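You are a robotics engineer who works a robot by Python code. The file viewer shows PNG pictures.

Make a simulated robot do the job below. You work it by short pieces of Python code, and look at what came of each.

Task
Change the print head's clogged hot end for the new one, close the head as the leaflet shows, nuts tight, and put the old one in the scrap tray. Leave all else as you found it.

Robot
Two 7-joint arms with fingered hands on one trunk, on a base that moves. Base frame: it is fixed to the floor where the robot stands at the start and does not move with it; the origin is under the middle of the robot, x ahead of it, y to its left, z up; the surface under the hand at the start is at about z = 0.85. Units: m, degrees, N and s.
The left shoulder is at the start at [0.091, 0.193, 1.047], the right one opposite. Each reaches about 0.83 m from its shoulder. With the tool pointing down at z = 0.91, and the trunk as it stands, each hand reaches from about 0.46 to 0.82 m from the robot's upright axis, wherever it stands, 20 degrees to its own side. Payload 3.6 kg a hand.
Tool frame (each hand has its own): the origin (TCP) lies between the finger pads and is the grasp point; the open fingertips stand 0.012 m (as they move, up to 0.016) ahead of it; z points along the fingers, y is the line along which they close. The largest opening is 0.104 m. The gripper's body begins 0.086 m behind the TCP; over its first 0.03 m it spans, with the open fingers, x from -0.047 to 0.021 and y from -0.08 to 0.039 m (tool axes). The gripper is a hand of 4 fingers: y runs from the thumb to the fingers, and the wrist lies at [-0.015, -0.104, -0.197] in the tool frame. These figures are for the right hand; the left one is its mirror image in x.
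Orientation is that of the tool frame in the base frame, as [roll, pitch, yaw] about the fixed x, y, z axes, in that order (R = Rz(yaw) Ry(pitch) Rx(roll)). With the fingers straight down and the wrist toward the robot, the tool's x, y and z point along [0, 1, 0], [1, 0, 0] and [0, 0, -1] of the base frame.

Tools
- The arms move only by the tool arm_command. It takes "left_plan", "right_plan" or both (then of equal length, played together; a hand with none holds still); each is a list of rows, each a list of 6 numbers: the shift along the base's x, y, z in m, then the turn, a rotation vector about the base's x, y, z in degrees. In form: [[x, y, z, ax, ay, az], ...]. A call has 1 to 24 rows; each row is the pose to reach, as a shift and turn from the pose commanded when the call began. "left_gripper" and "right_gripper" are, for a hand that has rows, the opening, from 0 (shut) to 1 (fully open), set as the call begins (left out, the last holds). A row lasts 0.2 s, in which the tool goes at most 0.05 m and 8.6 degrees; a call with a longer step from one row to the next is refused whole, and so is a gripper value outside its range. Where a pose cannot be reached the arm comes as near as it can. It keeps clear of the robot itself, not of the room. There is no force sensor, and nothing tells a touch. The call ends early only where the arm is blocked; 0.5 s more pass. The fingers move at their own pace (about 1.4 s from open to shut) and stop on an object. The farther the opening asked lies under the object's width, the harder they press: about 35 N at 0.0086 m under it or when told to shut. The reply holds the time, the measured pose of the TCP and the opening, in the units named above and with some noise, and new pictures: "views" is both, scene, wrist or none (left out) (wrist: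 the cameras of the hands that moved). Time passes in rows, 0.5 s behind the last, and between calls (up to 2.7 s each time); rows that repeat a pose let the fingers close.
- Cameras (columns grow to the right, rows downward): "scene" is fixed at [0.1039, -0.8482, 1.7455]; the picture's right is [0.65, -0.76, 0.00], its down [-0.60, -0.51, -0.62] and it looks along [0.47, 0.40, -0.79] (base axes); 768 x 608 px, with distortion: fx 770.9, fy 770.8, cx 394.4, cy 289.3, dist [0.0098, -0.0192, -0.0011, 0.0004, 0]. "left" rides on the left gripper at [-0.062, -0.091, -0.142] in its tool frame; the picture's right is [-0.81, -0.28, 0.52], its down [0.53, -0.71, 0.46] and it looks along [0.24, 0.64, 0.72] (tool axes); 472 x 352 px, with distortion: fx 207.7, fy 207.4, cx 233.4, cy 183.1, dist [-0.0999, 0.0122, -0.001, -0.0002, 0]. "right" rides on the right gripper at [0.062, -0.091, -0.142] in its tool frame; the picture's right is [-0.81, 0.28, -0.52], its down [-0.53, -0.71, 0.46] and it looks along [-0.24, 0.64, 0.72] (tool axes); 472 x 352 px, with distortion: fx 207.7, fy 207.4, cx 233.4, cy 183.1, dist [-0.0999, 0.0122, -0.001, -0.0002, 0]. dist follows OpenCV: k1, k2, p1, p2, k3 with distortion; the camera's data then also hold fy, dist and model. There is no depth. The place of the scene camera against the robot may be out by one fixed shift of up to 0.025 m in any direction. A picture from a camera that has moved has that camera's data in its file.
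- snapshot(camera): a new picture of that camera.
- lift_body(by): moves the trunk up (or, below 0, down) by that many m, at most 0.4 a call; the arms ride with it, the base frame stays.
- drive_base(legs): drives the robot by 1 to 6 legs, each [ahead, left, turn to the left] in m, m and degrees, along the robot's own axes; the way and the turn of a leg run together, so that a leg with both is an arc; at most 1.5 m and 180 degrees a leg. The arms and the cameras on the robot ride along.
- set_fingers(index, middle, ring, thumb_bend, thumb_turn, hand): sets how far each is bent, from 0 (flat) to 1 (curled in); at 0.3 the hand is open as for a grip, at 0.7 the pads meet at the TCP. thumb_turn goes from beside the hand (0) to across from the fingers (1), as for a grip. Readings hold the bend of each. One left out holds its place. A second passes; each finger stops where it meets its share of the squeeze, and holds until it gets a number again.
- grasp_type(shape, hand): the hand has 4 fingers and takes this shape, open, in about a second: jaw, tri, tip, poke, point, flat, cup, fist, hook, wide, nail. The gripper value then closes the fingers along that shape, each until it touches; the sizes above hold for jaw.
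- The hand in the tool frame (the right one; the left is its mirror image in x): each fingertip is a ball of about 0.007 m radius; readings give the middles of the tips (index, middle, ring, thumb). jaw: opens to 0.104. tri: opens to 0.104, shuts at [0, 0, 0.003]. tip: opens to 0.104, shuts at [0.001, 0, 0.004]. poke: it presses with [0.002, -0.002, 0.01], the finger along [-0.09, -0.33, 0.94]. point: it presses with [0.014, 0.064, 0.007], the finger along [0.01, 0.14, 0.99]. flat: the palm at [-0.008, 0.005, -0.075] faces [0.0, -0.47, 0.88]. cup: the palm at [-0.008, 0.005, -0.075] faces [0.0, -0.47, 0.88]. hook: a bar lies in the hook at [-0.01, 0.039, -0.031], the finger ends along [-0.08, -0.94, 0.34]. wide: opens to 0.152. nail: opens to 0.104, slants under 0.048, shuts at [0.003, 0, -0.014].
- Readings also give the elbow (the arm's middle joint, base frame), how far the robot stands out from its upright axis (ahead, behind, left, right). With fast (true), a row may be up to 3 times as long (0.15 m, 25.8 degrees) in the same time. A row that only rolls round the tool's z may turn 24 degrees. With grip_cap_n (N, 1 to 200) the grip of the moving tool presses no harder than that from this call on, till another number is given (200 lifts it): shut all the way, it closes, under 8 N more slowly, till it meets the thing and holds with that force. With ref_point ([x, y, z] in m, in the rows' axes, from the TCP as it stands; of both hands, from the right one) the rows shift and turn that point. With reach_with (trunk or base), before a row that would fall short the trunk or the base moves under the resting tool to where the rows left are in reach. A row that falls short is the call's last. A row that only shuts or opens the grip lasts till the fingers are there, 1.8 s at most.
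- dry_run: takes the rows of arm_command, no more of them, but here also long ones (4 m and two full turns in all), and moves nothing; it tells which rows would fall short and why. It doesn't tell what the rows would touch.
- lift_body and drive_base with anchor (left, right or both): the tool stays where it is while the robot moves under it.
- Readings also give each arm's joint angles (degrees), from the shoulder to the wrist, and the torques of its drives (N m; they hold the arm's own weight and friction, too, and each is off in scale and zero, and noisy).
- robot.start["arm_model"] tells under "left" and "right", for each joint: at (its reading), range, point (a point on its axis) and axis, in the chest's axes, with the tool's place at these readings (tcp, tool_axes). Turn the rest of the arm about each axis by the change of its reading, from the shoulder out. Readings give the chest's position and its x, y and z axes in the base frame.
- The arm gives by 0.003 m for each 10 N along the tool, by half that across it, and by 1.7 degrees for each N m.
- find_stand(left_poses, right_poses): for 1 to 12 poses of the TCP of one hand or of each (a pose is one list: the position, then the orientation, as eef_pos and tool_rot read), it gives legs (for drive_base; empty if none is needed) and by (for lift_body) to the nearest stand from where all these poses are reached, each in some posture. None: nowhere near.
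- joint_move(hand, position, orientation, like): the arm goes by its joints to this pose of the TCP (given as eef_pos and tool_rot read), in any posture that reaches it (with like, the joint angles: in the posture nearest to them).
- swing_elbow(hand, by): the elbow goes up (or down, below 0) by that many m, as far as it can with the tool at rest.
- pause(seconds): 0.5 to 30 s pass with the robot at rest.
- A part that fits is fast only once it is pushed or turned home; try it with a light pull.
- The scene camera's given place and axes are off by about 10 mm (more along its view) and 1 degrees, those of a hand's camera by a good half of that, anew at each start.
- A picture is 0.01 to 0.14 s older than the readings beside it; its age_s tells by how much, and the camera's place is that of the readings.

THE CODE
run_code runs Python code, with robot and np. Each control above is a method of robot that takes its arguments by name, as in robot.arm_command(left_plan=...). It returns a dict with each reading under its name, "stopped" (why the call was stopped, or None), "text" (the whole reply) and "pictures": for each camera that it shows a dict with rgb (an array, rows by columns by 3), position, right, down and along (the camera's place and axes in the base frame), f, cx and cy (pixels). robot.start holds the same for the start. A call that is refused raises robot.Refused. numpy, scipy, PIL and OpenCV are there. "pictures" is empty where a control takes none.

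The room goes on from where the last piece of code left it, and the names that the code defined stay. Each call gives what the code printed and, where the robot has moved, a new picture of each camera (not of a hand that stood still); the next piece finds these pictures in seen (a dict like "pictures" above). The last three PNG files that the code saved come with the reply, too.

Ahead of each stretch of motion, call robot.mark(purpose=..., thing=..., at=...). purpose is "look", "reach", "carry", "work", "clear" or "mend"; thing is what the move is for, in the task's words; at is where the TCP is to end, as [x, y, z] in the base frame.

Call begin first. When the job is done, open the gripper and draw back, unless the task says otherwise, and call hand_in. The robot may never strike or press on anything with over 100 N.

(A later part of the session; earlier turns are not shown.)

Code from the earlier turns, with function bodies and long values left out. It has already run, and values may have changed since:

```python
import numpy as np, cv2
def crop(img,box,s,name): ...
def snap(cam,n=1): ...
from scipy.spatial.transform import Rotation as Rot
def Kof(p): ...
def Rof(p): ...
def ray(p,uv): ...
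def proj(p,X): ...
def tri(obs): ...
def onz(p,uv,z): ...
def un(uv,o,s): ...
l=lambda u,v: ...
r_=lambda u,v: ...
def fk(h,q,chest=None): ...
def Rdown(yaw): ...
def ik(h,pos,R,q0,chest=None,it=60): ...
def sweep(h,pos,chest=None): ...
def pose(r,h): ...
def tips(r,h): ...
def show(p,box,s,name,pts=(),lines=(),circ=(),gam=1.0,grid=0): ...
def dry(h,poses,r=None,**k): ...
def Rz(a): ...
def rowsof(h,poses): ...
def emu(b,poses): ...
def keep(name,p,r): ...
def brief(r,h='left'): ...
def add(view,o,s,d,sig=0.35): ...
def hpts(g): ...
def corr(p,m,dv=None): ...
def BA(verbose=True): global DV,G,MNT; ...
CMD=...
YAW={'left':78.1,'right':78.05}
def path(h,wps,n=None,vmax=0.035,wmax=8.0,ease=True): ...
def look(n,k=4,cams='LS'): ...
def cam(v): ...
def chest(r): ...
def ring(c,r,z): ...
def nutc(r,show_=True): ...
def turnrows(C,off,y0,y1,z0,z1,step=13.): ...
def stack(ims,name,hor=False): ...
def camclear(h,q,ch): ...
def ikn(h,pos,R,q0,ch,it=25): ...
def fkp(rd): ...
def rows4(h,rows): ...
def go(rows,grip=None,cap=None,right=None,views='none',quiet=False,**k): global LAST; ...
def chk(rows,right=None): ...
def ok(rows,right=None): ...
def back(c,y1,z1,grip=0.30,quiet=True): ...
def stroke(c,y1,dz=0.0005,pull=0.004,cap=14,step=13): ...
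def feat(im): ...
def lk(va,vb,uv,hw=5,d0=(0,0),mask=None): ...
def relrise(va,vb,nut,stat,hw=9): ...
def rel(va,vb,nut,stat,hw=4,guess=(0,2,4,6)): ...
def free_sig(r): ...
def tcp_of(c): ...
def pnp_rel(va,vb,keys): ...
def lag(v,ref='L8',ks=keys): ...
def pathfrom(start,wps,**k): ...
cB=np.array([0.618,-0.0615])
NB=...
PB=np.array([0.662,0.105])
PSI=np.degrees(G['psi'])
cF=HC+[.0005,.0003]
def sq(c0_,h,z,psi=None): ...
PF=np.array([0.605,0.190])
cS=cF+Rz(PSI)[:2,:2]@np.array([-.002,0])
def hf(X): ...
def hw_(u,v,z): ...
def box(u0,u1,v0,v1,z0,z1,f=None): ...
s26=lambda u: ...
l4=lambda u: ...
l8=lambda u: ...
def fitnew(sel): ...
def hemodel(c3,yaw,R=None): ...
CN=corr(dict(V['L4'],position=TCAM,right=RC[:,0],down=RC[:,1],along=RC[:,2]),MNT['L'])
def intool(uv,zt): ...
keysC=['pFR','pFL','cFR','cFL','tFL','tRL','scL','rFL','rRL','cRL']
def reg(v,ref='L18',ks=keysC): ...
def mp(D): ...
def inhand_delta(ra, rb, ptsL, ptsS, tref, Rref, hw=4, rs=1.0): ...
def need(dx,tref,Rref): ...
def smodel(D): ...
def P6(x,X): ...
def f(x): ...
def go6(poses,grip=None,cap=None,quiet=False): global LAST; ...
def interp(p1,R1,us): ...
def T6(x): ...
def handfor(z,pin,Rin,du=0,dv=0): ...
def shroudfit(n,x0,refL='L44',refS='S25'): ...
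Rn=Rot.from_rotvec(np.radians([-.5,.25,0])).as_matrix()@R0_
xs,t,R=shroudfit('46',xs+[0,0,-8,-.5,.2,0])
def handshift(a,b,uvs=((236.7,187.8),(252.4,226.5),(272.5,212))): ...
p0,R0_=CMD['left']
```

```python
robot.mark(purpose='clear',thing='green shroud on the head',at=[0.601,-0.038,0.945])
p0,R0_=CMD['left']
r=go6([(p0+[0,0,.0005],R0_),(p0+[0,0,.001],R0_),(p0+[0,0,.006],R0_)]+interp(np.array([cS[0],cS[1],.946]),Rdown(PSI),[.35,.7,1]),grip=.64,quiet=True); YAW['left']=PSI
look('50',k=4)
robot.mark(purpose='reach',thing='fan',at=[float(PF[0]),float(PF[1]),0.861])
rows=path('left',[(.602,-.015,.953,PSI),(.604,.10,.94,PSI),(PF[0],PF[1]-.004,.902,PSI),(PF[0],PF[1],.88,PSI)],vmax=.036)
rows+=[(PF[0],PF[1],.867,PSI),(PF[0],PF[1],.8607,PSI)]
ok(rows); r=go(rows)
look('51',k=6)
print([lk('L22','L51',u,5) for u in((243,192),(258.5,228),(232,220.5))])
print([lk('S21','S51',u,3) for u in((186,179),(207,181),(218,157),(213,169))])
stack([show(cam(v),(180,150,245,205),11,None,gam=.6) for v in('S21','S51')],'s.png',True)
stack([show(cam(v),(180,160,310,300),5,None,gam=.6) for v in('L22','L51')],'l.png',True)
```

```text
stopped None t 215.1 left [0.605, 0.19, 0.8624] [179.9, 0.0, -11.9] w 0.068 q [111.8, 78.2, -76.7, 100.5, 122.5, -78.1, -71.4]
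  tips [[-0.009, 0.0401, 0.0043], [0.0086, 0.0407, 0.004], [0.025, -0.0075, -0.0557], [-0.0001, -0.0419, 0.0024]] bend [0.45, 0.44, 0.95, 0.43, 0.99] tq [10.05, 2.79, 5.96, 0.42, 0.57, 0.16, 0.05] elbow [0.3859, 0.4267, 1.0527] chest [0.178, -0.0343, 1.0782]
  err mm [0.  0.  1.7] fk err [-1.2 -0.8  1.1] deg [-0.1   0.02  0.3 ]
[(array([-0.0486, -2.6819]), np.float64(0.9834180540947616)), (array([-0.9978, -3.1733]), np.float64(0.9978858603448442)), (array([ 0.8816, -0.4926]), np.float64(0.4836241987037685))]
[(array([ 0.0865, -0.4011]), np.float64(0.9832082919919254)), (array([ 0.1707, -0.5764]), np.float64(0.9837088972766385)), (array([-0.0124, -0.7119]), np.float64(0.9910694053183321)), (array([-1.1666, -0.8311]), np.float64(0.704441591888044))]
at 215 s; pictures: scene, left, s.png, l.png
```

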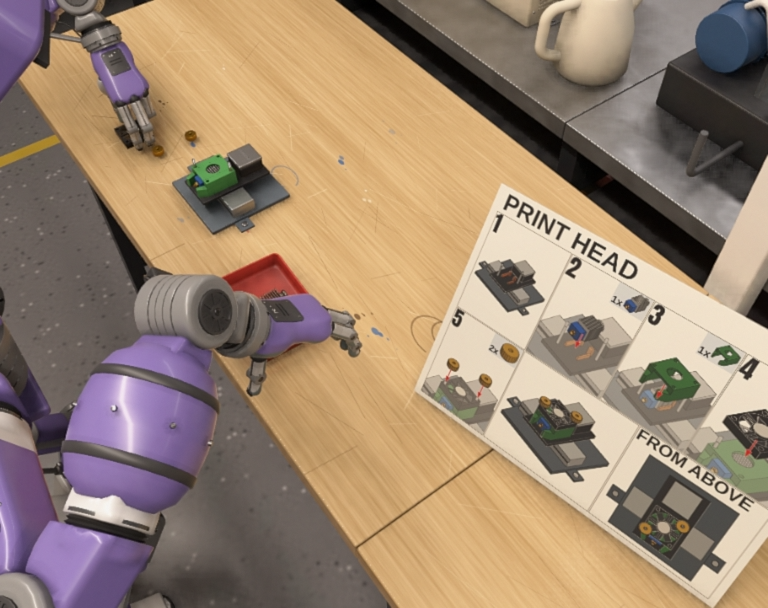

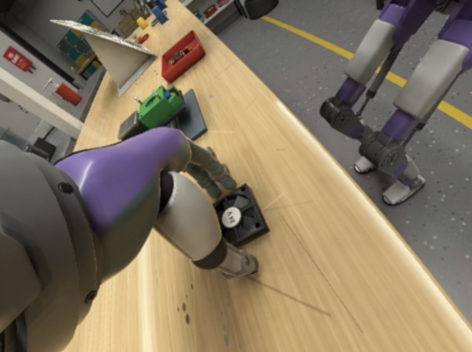

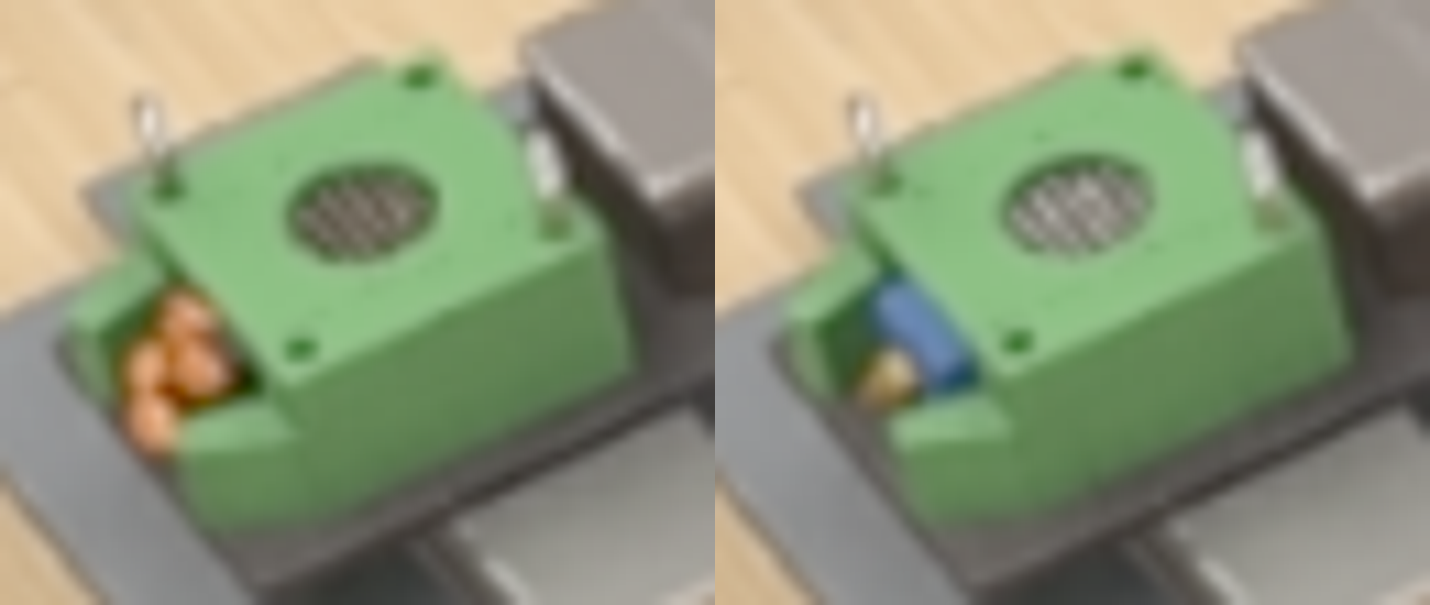

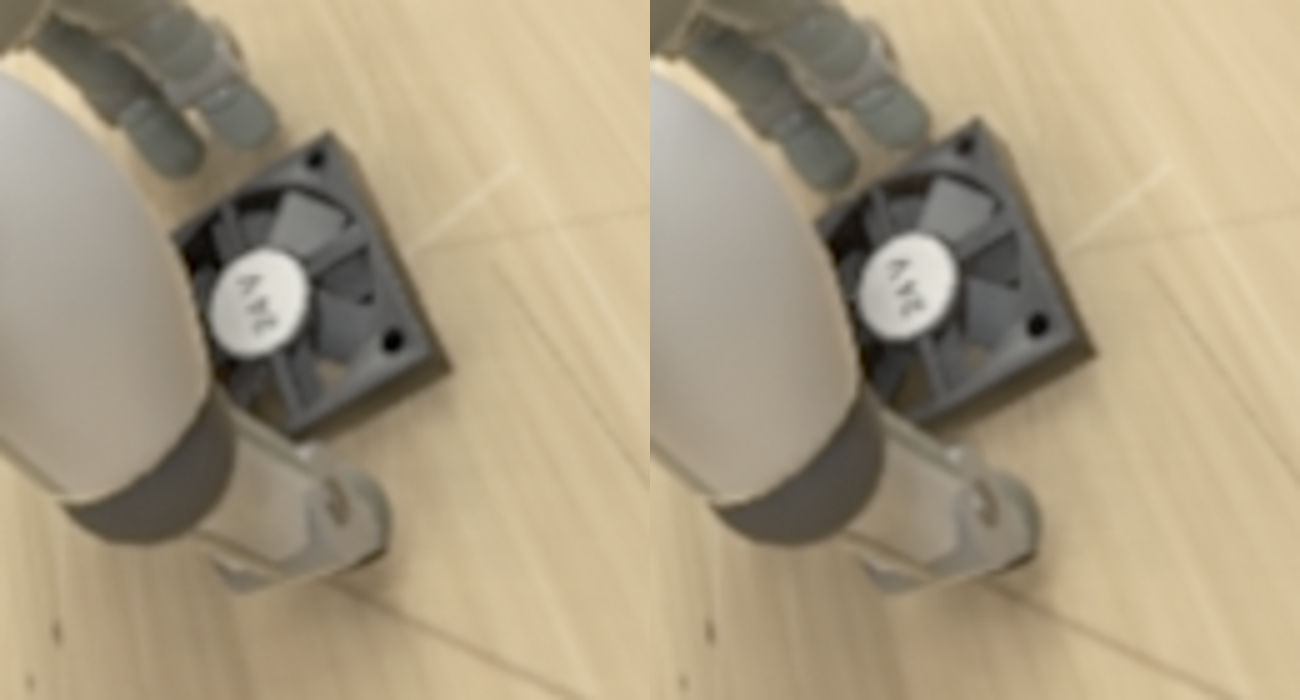

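```python
print('fan in scene',[(v,lk('S23',v,(133,130),8)[0].round(2)) for v in('S26','S38','S50')])
stack([show(cam(v),(105,110,170,165),7,None,gam=.7) for v in('S22','S23','S50')],'s.png',True)
# shroud pose: wrist + scene, before removal (23) and now (50)
c23,t23,R23=reg('L23'); c50,t50,R50=reg('L50')
stack([show(c23,(195,170,305,280),7,None,gam=.6,pts=[hw_(a,b,.9098) for a,b in((-.02,-.02),(-.02,.02))]+[hw_(-.025,.025,.9098),hw_(-.025,.025,G['zc'])]),show(c50,(195,170,305,280),7,None,gam=.6,pts=[hw_(a,b,.9098) for a,b in((-.02,-.02),(-.02,.02))]+[hw_(-.025,.025,.9098),hw_(-.025,.025,G['zc'])])],'l.png',True)
for k,X in(('FR',hw_(-.02,-.02,.9098)),('dL',hw_(-.039,.015,.899)),('dR',hw_(-.039,-.015,.899)),('cFL',hw_(-.025,.025,.9098))):
    out=[]
    for nm,ref,new in(('23->50','L23','L50'),('20->50','L20','L50')):
        ca=reg(ref)[0] if False else pnp_rel('L18',ref,keysC)[0]; ua=proj(ca,X)[0]; ub=proj(c50,X)[0]; d,q=lk(ref,new,ua,4,ub-ua); out.append((nm,(d-(ub-ua)).round(2),round(q,2)))
    print(k,out)
X=hw_(-.02,0,.91); print('px per mm wrist u,v,z',[(proj(c50,X+e*.001)-proj(c50,X))[0].round(2) for e in(Rz(PSI)[:,0],Rz(PSI)[:,1],np.array([0,0,1]))])
cs=cam('S21'); print('px per mm scene',[(proj(cs,X+e*.001)-proj(cs,X))[0].round(2) for e in(Rz(PSI)[:,0],Rz(PSI)[:,1],np.array([0,0,1]))])
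```

```text
fan in scene [('S26', array([-0.01,  0.02])), ('S38', array([0.  , 0.01])), ('S50', array([0.  , 0.01]))]
L23 tcp [ 0.6014 -0.038   0.907 ] rot [ 0.16 -0.05  0.16] res 0.12 10
L50 tcp [ 0.6008 -0.0378  0.9475] rot [-0.13 -0.09  0.31] res 0.17 10
FR [('23->50', array([-0.55,  1.16]), np.float64(0.97)), ('20->50', array([-0.51,  1.37]), np.float64(0.81))]
dL [('23->50', array([-0.29,  1.09]), np.float64(0.97)), ('20->50', array([0.36, 0.67]), np.float64(0.93))]
dR [('23->50', array([-0.28,  0.75]), np.float64(0.97)), ('20->50', array([0.33, 0.9 ]), np.float64(0.96))]
cFL [('23->50', array([-0.42,  1.6 ]), np.float64(0.97)), ('20->50', array([0.02, 1.25]), np.float64(0.98))]
px per mm wrist u,v,z [array([-0.84,  0.49]), array([0.37, 0.82]), array([-0.4 , -0.31])]
px per mm scene [array([ 0.58, -0.27]), array([-0.31, -0.36]), array([-0.13, -0.49])]
at 215 s; pictures: s.png, l.png
```

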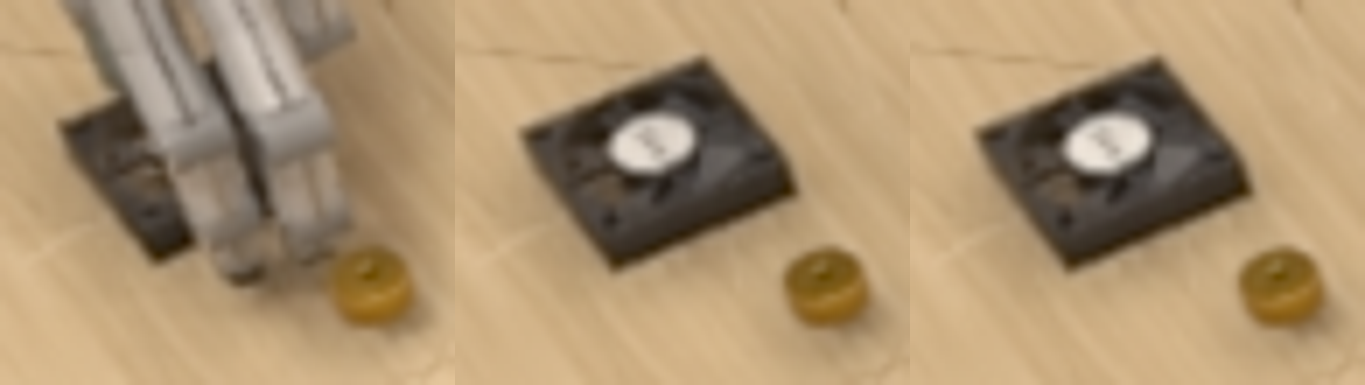

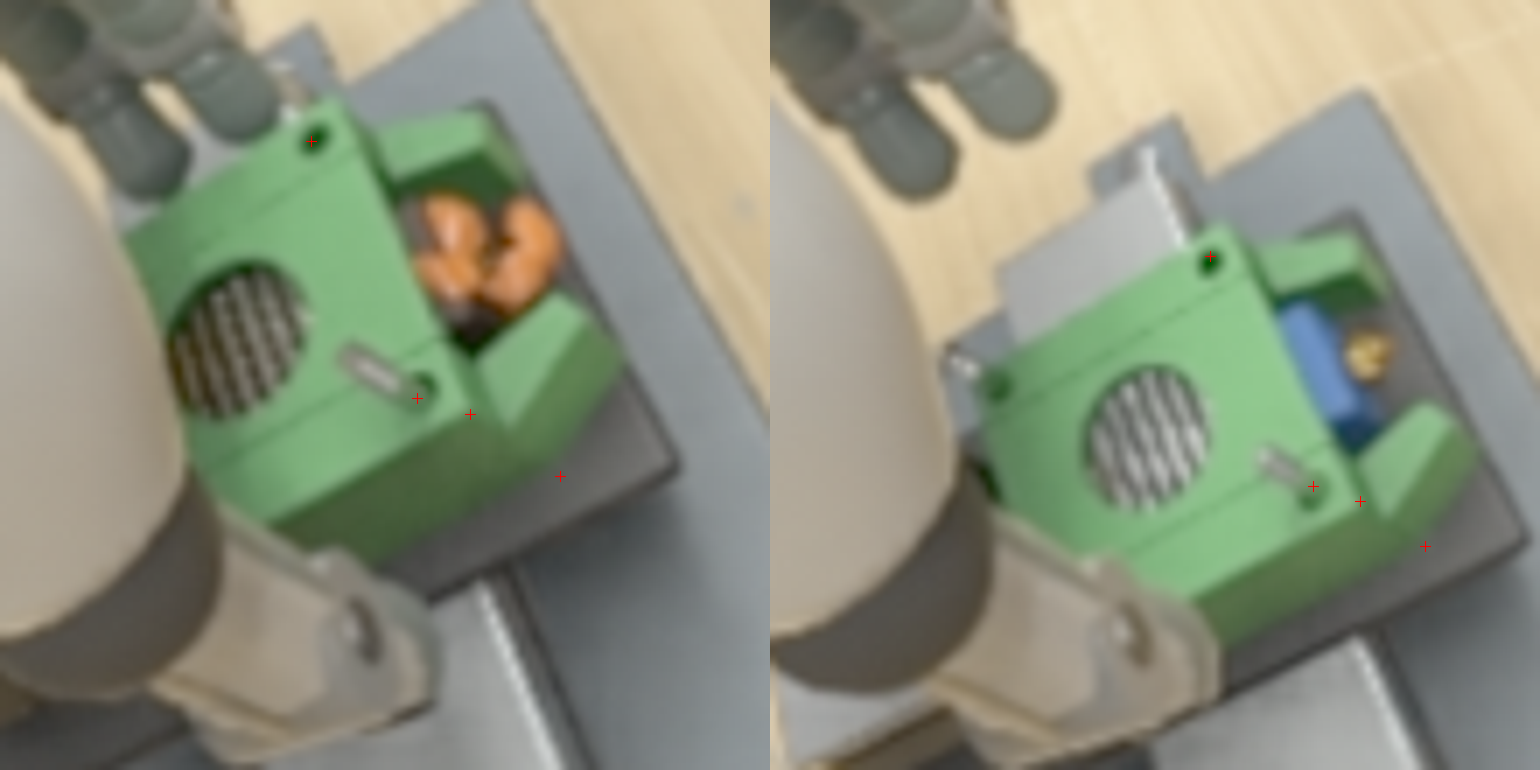

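```python
PF2=PF+Rz(PSI)[:2,:2]@np.array([-.0003,-.0022])
r=go([(PF2[0],PF2[1],.8603,PSI)]*6,grip=0,cap=9)
look('52',k=4,cams='L'); print([lk('L21','L52',u,5) for u in((243,191),(258.5,228),(232,220.5))])
robot.mark(purpose='carry',thing='fan onto the studs',at=[float(cF[0]),float(cF[1]),0.921])
if r['left_grip_width']>.04:
    s0=(PF2[0],PF2[1],.868,PSI)
    rows=[s0]+pathfrom(s0,[(PF2[0],PF2[1]-.005,.895,PSI),(.604,.10,.945,PSI),(cF[0],cF[1]+.012,.958,PSI),(cF[0],cF[1],.947,PSI)],vmax=.034)
    ok(rows); r=go(rows)
    look('53',k=8)
    stack([show(cam(v),(190,160,300,290),6,None,gam=.55) for v in('L20','L53')],'l.png',True)
    stack([show(cam(v),(175,130,245,195),10,None,gam=.5) for v in('S20','S53')],'s.png',True)
```

```text
stopped None t 216.8 left [0.6034, 0.1878, 0.8627] [179.9, 0.0, -11.9] w 0.0445 q [111.7, 78.2, -76.7, 100.9, 122.4, -77.9, -71.1]
  tips [[-0.009, 0.0274, 0.0036], [0.0092, 0.0283, 0.004], [0.0254, -0.0064, -0.0582], [-0.0007, -0.0329, 0.0029]] bend [0.54, 0.54, 0.97, 0.52, 1.0] tq [9.74, 2.47, 5.38, 0.26, 0.35, 0.14, 0.12] elbow [0.3859, 0.4267, 1.0527] chest [0.1779, -0.0343, 1.0782]
  err mm [-0.8 -0.1  2.4] fk err [-1.8 -0.3  1. ] deg [-0.1   0.02  0.3 ]
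[(array([0.534 , 0.9624]), np.float64(0.995234029215797)), (array([0.4311, 0.8215]), np.float64(0.9939958766443225)), (array([0.3977, 0.7819]), np.float64(0.9832870092240139))]
stopped None t 219.4 left [0.6016, -0.0379, 0.949] [180.0, 0.0, -11.9] w 0.0442 q [125.0, 47.3, -76.0, 102.9, 114.2, -73.0, -34.6]
  tips [[-0.0085, 0.0269, 0.0035], [0.0088, 0.0269, 0.0046], [0.026, -0.0037, -0.0654], [-0.0007, -0.0329, 0.0029]] bend [0.54, 0.55, 1.0, 0.53, 1.0] tq [14.34, 0.19, 6.52, 0.02, 0.45, 0.64, 0.07] elbow [0.5048, 0.3072, 1.0751] chest [0.1797, -0.0342, 1.0764]
  err mm [-1.3  0.1  2. ] fk err [-1.4 -0.7  0.6] deg [-0.  -0.   0.3]
at 219 s; pictures: scene, left, l.png, s.png
```

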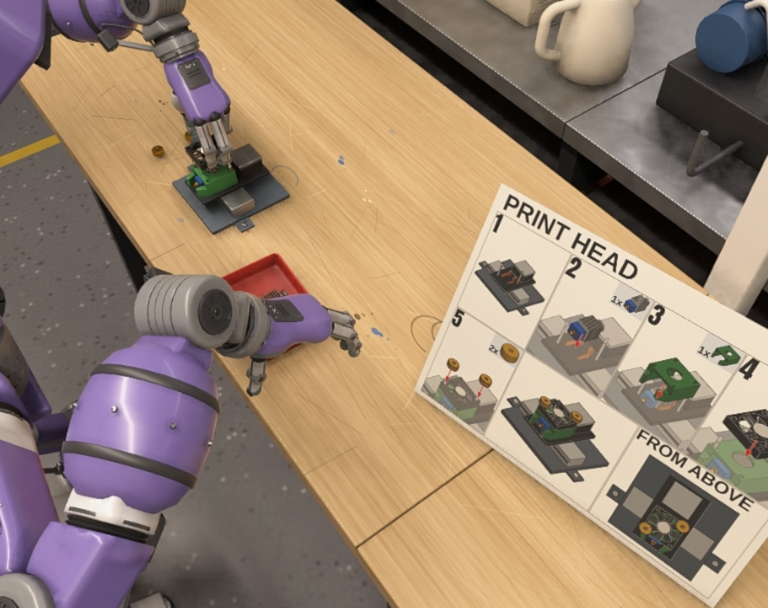

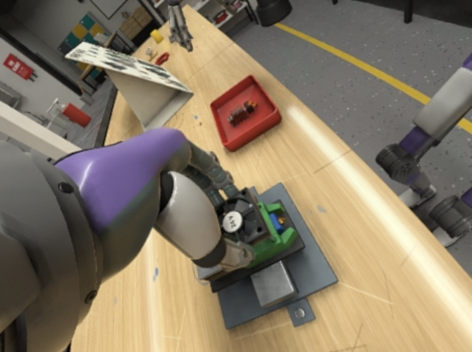

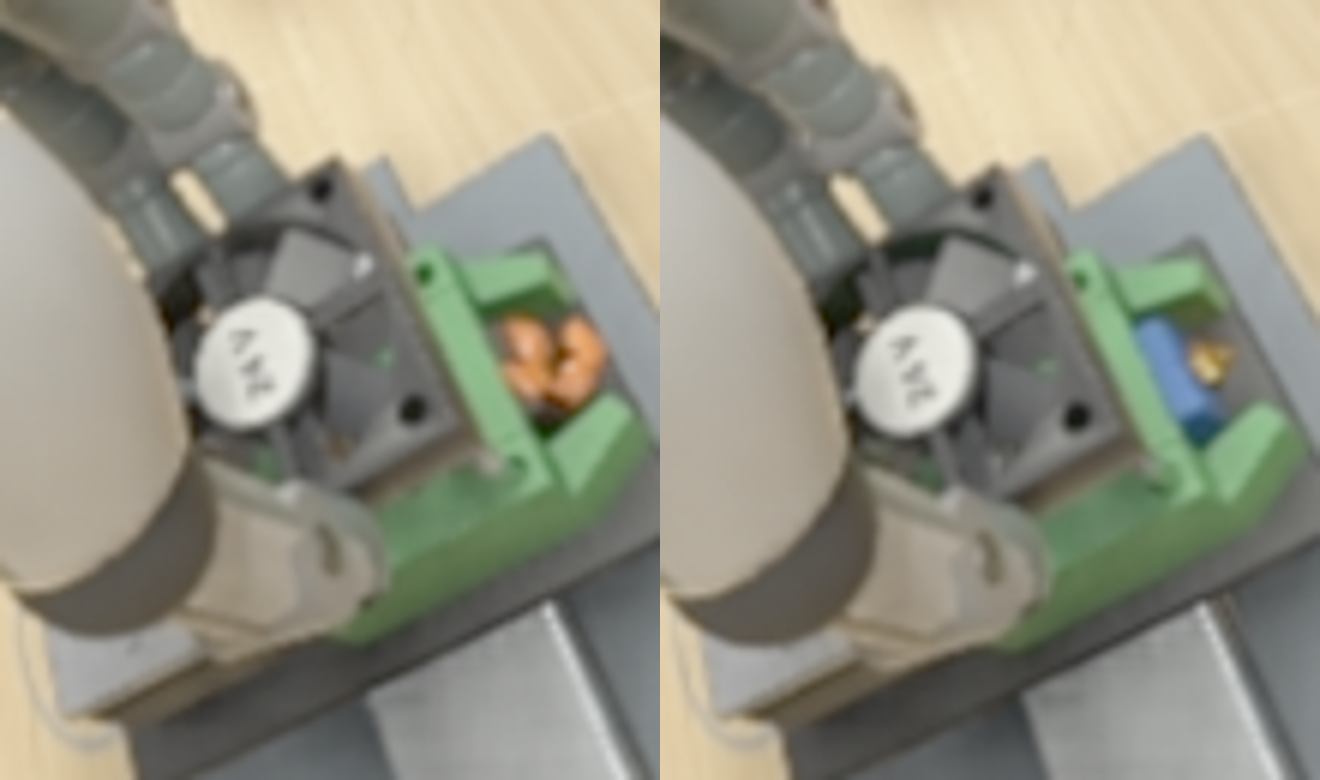

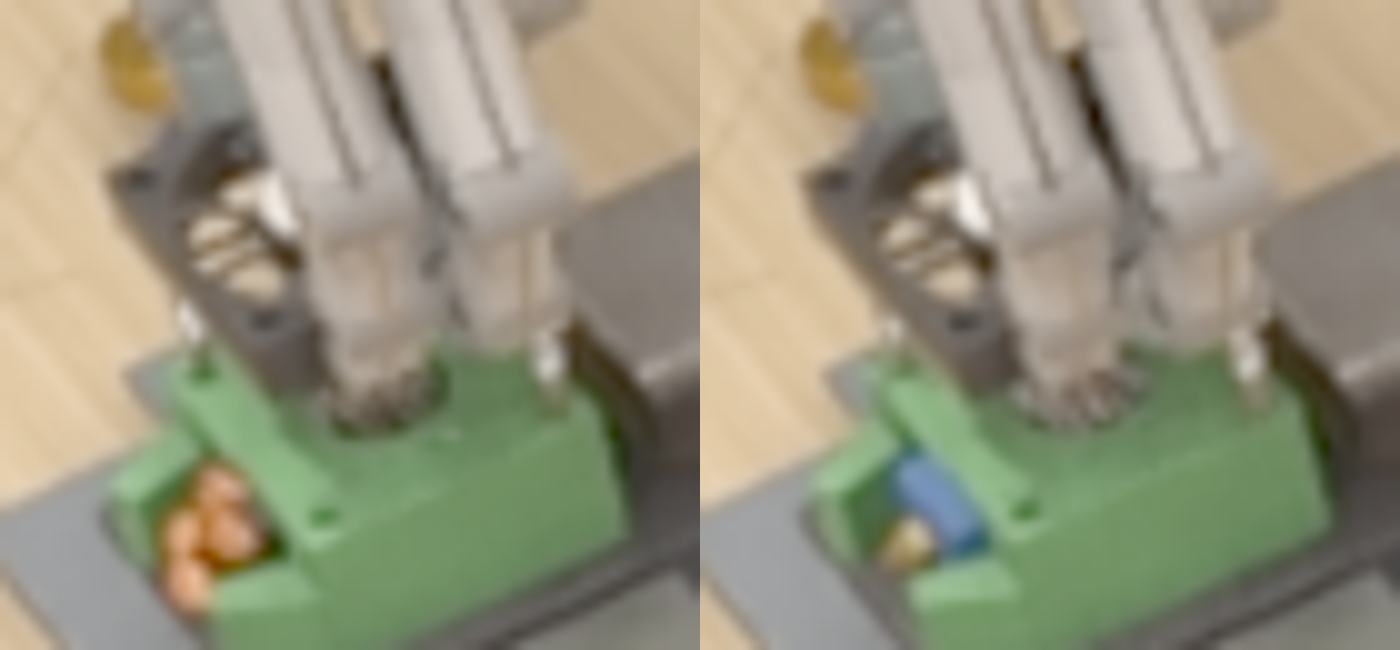

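```python
_,t19,R19=reg('L19'); zf=G['zf']
ptsL=[hw_(-.02,-.02,zf),hw_(-.02,.02,zf),hw_(0,.003,zf),hw_(-.007,-.005,zf),hw_(-.0,-.017,zf),hw_(-.002,.016,zf)]
ptsS=[hw_(-.022,.022,zf),hw_(-.02,-.02,zf),hw_(-.005,0,zf),hw_(-.015,.005,zf-.004)]
dF,tb,Rb=inhand_delta('20','53',ptsL,ptsS,t19,R19)
tn,Rn=need(dF,t19,R19); print('seat tcp',tn,np.degrees(Rot.from_matrix(Rn@Rdown(PSI).T).as_rotvec()),'now',tb)
for nm,uv in(('FL',(413,410)),('FR',(321,188)),('label',(254,361))):
    Xt=onz(CN,un(uv,(190,160),6),t19[2]-zf); print(nm,hf(t19+R19@Xt)*1000)
c19=reg('L19')[0]; c53=reg('L53')[0]
print('stud tips from L50',[hf(onz(c50,un(u,(195,170),7),.9255))*1000 for u in((1263-770,451),(950-770,357))])
```

```text
L19 tcp [ 0.6027 -0.0389  0.9215] rot [-0.07 -0.14  0.19] res 0.08 10
L20 tcp [ 0.6028 -0.0387  0.9486] rot [-0.1 -0.1  0.2] res 0.14 10
L53 tcp [ 0.6023 -0.0383  0.9481] rot [-0.13 -0.03  0.31] res 0.16 9
L [242.  190.8] [0.33 1.37] 0.996
L [257.3 227.5] [0.63 1.18] 0.995
L [231.4 222.1] [0.18 1.17] 0.979
L [235.2 210.9] [0.42 1.28] 0.995
L [225.5 204.4] [0.21 1.32] 0.955
L [237.6 233.8] [0.43 1.29] 0.942
S [187.7 146.7] [-0.38  0.26] 0.994
S [202.2 161.3] [-0.56  0.31] 0.987
S [204.8 150. ] [-0.56  0.17] 0.988
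S [197.8 153. ] [-0.62  0.3 ] 0.943
delta mm,deg (tool) [ 0.25 -1.07  0.34  0.32  0.81 -0.35] sd [0.08 0.11 0.19 0.36 0.6  0.22] res 0.07591977882671232
seat tcp [ 0.6022 -0.0398  0.9219] [-0.2153  0.7245 -0.1659] now [ 0.6023 -0.0383  0.9481]
FL [-20.6428  20.6847 921.4735]
FR [-20.8815 -19.3948 921.4997]
label [ -1.1253   1.0718 921.5373]
L19 tcp [ 0.6027 -0.0389  0.9215] rot [-0.07 -0.14  0.19] res 0.08 10
L53 tcp [ 0.6023 -0.0383  0.9481] rot [-0.13 -0.03  0.31] res 0.16 9
stud tips from L50 [array([-19.712 ,  18.9645, 925.5   ]), array([ 19.1577, -18.7089, 925.5   ])]
at 219 s; pictures: none, as the robot has not moved
```

```python
cK=np.array([.6027,-.0393]); yK=PSI-.4
r=go([(cK[0],cK[1],z,yK) for z in(.943,.939,.936,.933,.930)])
look('54',k=4); c,t,R=reg('L54'); sh=np.array([lk('L53','L54',u,4)[0] for u in((242.3,192.2),(231.6,223.3),(235.6,212.2))]); print(sh.round(2).tolist())
if r['left_joint torques'][0]>13.6 and np.abs(sh).max()<.7:
    r=go([(cK[0],cK[1],z,yK) for z in(.927,.924,.9215,.9195)])
    look('55',k=6); c,t,R=reg('L55'); print(np.array([lk('L53','L55',u,4)[0] for u in((242.3,192.2),(231.6,223.3),(235.6,212.2))]).round(2).tolist())
    n='55'
else: n='54'
stack([show(cam(v),(190,160,300,290),6,None,gam=.55) for v in('L19','L'+n)],'l.png',True)
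stack([show(cam(v),(175,140,245,205),10,None,gam=.5) for v in('S19','S'+n)],'s.png',True)
```

```text
stopped None t 220.6 left [0.6005, -0.0411, 0.9313] [-179.9, 0.0, -12.5] w 0.0426 q [123.1, 47.3, -76.5, 103.3, 113.0, -71.7, -35.6]
  tips [[-0.0085, 0.0269, 0.0035], [0.0091, 0.0279, 0.004], [0.026, -0.0037, -0.0654], [0.0006, -0.0329, 0.0034]] bend [0.54, 0.54, 1.0, 0.52, 1.0] tq [14.7, 0.67, 5.95, -0.02, 0.34, 0.53, 0.04] elbow [0.5065, 0.309, 1.065] chest [0.1798, -0.0342, 1.0764]
  err mm [-2.2 -1.8  1.3] fk err [-1.2 -1.1  1.2] deg [ 0.1  -0.02  0.1 ]
L54 tcp [ 0.6025 -0.0405  0.9315] rot [ 0.07  0.01 -0.15] res 0.12 10
[[0.17, -0.08], [0.01, 0.22], [0.04, 0.25]]
stopped None t 221.8 left [0.6018, -0.0402, 0.9227] [-179.9, -0.1, -12.5] w 0.043 q [121.9, 47.5, -76.7, 103.6, 112.1, -70.9, -36.1]
  tips [[-0.0085, 0.0269, 0.0035], [0.0091, 0.0279, 0.004], [0.026, -0.0037, -0.0654], [0.0003, -0.0327, 0.0032]] bend [0.54, 0.54, 1.0, 0.52, 1.0] tq [13.58, 0.78, 5.78, -0.51, 0.19, 0.1, 0.05] elbow [0.5071, 0.3068, 1.0613] chest [0.1796, -0.0343, 1.0764]
  err mm [-0.9 -0.9  3.2] fk err [-0.7 -1.   1.9] deg [ 0.08 -0.12  0.1 ]
L55 tcp [ 0.6029 -0.0403  0.922 ] rot [ 0.03 -0.02 -0.21] res 0.08 10
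[[0.04, -0.47], [0.17, -0.35], [0.01, -0.4]]
at 222 s; pictures: scene, left, l.png, s.png
```

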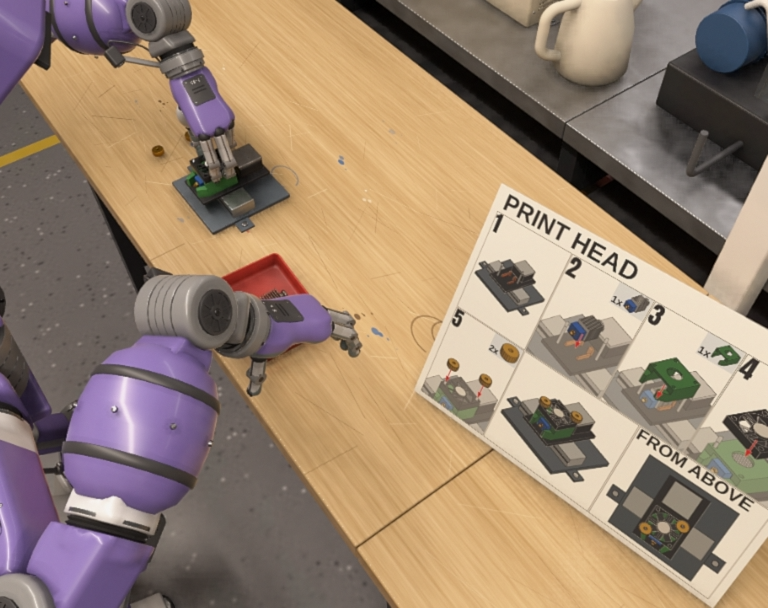

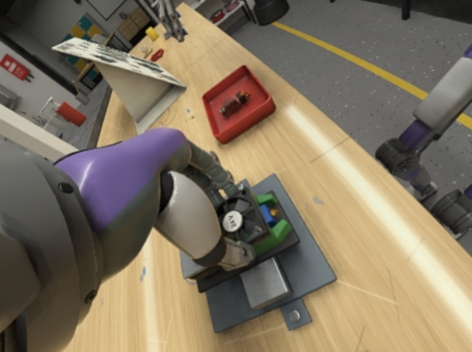

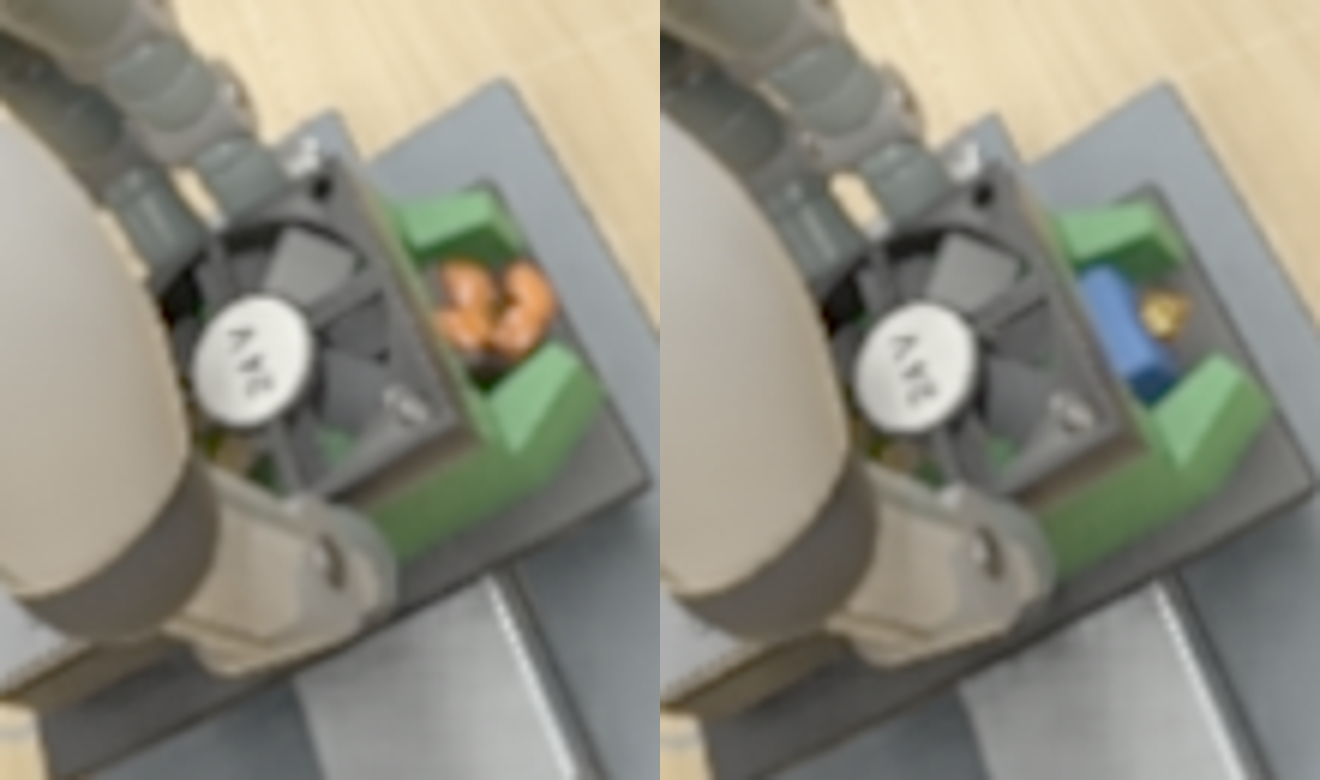

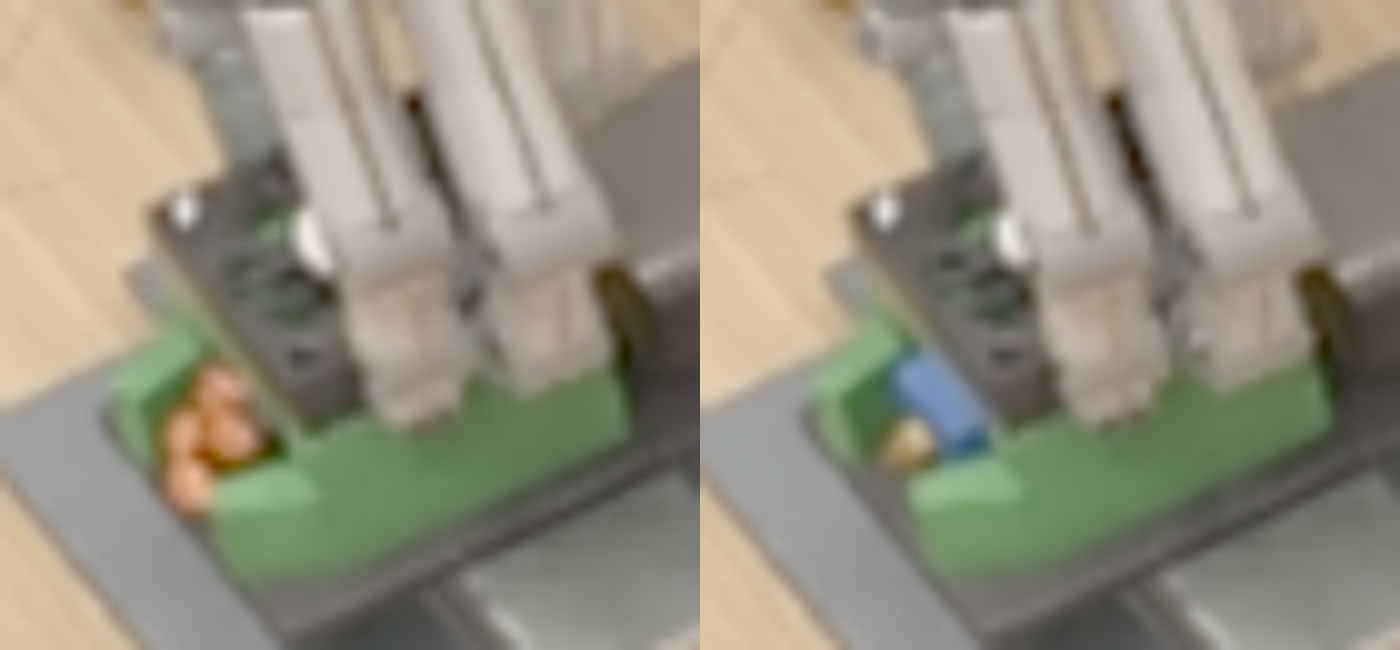

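```python
robot.mark(purpose='clear',thing='fan on the head',at=[float(cK[0]),float(cK[1]),0.948])
r=go([(cK[0],cK[1],.9205,yK),(cK[0],cK[1],.921,yK),(cK[0],cK[1],.929,yK),(cK[0],cK[1]+.001,.948,yK+2)],grip=.62,quiet=True)
look('56',k=4)
robot.mark(purpose='reach',thing='nut for the rear stud',at=[float(PB[0]),float(PB[1]),0.862])
rows=path('left',[(.612,-.01,.957,5),(.645,.075,.94,42),(PB[0],PB[1]-.002,.905,65),(PB[0],PB[1],.884,70)],wmax=8.2)
rows+=[(PB[0],PB[1],.869,70),(PB[0],PB[1],.8620,70)]
ok(rows); r=go(rows,grip=.33)
look('57',k=6)
print([lk('S17','S57',u,3) for u in((194,181),(205,185),(218,161))])
stack([show(cam(v),(200,185,280,265),8,None,gam=.6) for v in('L14','L57')],'l.png',True)
stack([show(cam(v),(175,140,245,205),10,None,gam=.5) for v in('S17','S57')],'s.png',True)
```

```text
stopped None t 226.4 left [0.6604, 0.1049, 0.8633] [-180.0, -0.1, 69.7] w 0.0335 q [120.1, 70.9, -86.4, 124.1, 60.7, -65.1, 50.9]
  tips [[-0.0082, 0.024, 0.0045], [0.0089, 0.0242, 0.0047], [0.0249, -0.0072, -0.0547], [0.0006, -0.0246, 0.0038]] bend [0.57, 0.57, 0.95, 0.57, 1.0] tq [11.12, 0.97, 5.96, 0.24, -0.28, 0.58, 0.06] elbow [0.4209, 0.4054, 1.0582] chest [0.1791, -0.0341, 1.0776]
  err mm [-1.6 -0.1  1.3] fk err [-1.  -0.8 -0.1] deg [ 0.09 -0.03 -0.3 ]
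[(array([0.1095, 2.7075]), np.float64(0.6223745651603976)), (array([ 0.2811, -0.3119]), np.float64(0.7648417322666561)), (array([ 0.195 , -0.1366]), np.float64(0.9964616334640801))]
at 226 s; pictures: scene, left, l.png, s.png
```

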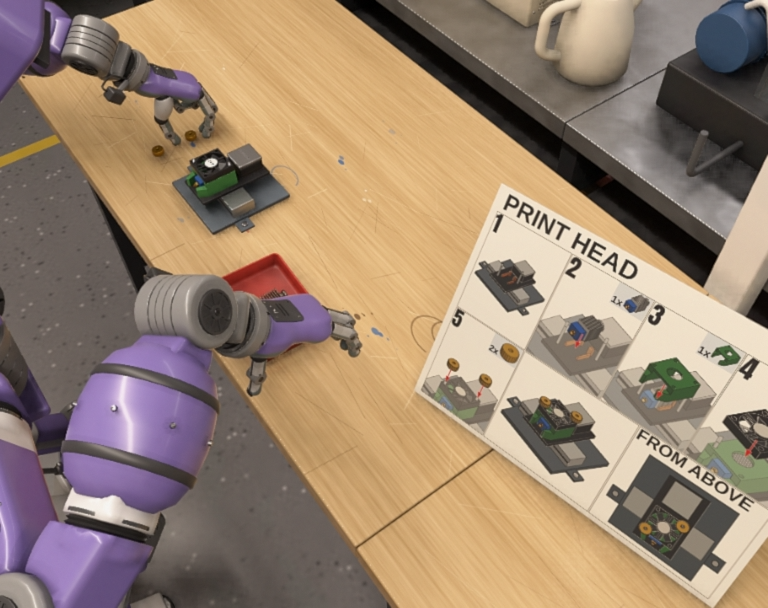

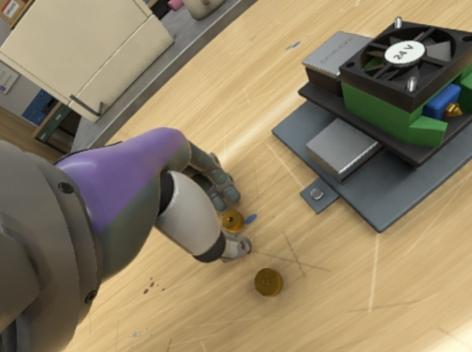

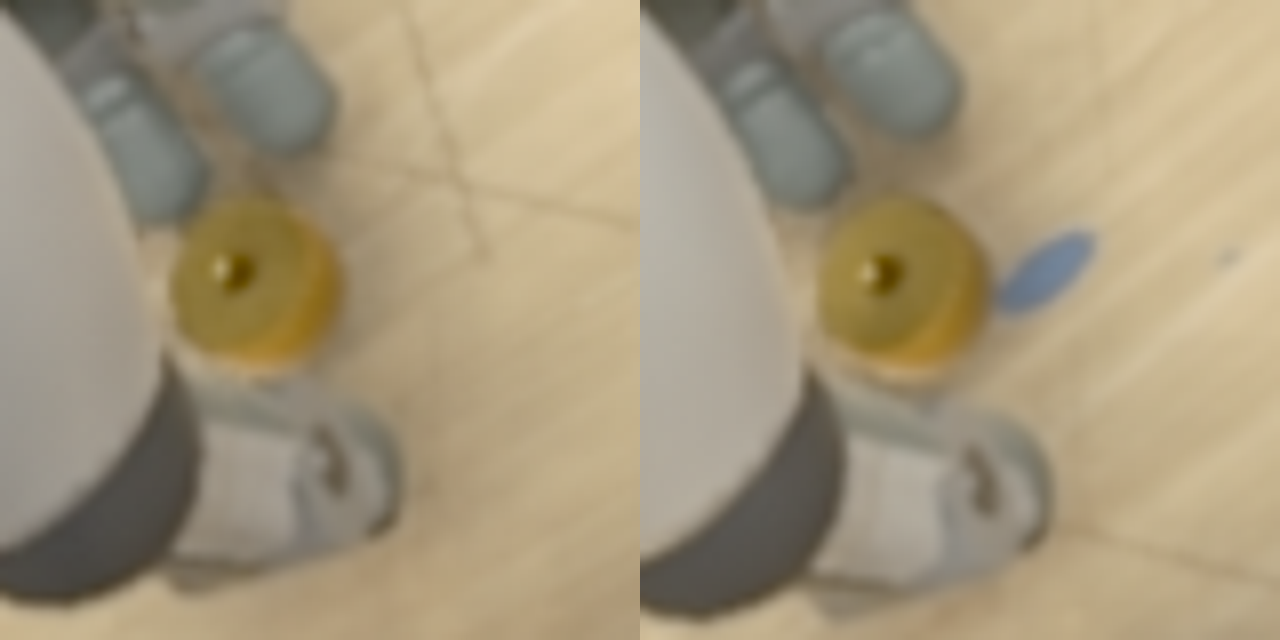

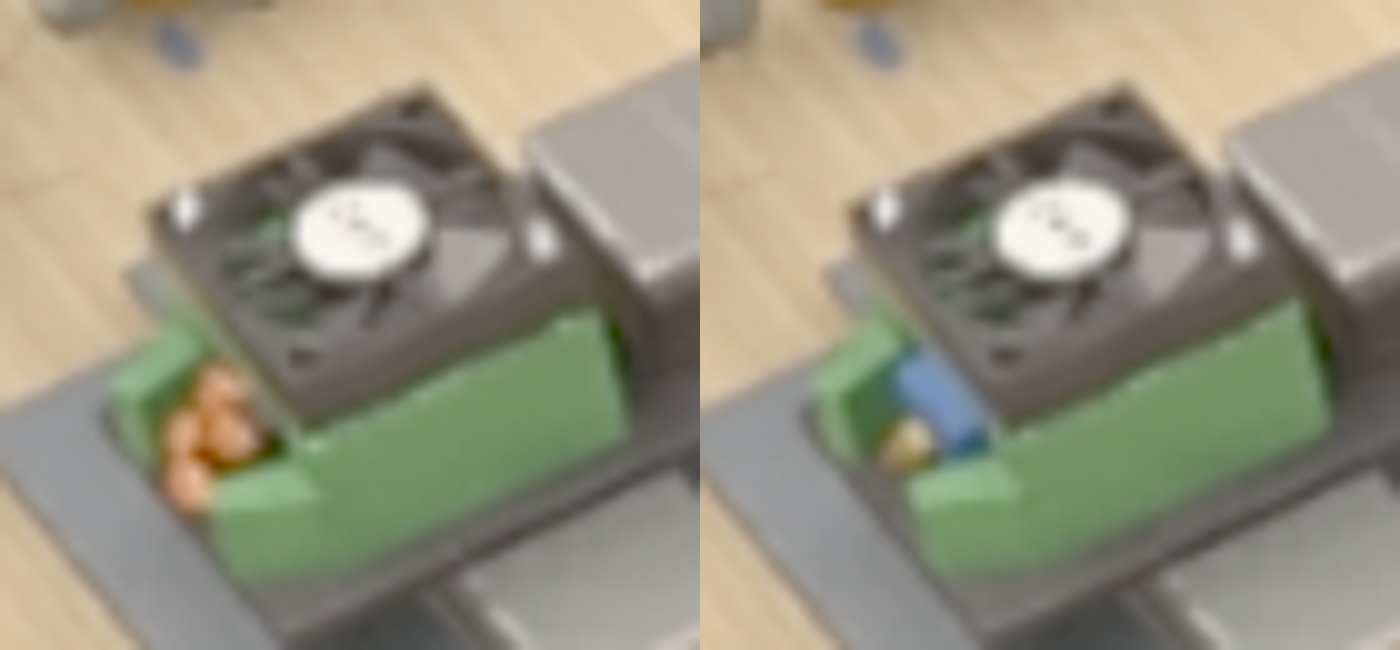

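```python
r=go([(PB[0],PB[1],.8618,70)]*4,grip=0,cap=11); nutc(r)
look('58',k=4,cams='L')
robot.mark(purpose='carry',thing='nut onto the rear stud',at=[float(cB[0]),float(cB[1]),0.936])
s0=(PB[0],PB[1],.870,70)
rows=[s0]+pathfrom(s0,[(PB[0]-.002,PB[1]-.008,.905,78),(.64,.02,.96,102),(cB[0]+.002,cB[1]+.008,.962,124),(cB[0],cB[1],.952,130)],wmax=8.)+[(cB[0],cB[1],.9445,130)]
ok(rows); r=go(rows); nutc(r)
look('59',k=8)
stack([show(cam(v),(205,190,270,255),8,None,gam=.5) for v in('L58','L59','LB%d'%(NB+1))],'l.png',True)
show(cam('S59'),(195,135,255,185),14,'s.png',gam=.5)
```

```text
stopped None t 228.3 left [0.6604, 0.105, 0.8637] [179.9, -0.1, 69.7] w 0.0096 q [120.1, 70.9, -86.4, 124.1, 60.7, -65.1, 50.8]
  tips [[-0.0084, 0.0116, 0.004], [0.0094, 0.0125, 0.0054], [0.025, -0.0068, -0.0602], [-0.0011, -0.015, 0.0046]] bend [0.66, 0.66, 0.99, 0.67, 1.0] tq [11.14, 0.33, 5.67, 0.03, -0.32, 0.44, 0.09] elbow [0.4209, 0.4054, 1.0582] chest [0.179, -0.0341, 1.0776]
  err mm [-1.6  0.   1.9] fk err [-1.1 -0.7  0.2] deg [ 0.06 -0.13 -0.3 ]
  circle tool [ 1.1 -0.1 15.1] world [0.6607 0.1061 0.859 ]
stopped None t 230.9 left [0.6168, -0.0611, 0.945] [179.9, -0.3, 130.0] w 0.0095 q [148.6, 19.3, -103.0, 106.8, 84.6, -106.1, 133.6]
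  tips [[-0.0091, 0.0134, 0.0037], [0.0094, 0.0125, 0.0054], [0.026, -0.005, -0.0663], [-0.0009, -0.0138, 0.0032]] bend [0.66, 0.65, 1.0, 0.66, 1.0] tq [15.22, 0.99, 5.35, -2.43, -0.49, -0.36, 0.06] elbow [0.5272, 0.1729, 1.184] chest [0.1791, -0.0342, 1.0773]
  err mm [-1.2  0.4  0.5] fk err [-1.4 -0.5  0.2] deg [ 0.29  0.12 -0.  ]
  circle tool [-0.4  1.2 15. ] world [ 0.618  -0.0606  0.9409]
at 231 s; pictures: scene, left, l.png, s.png
```

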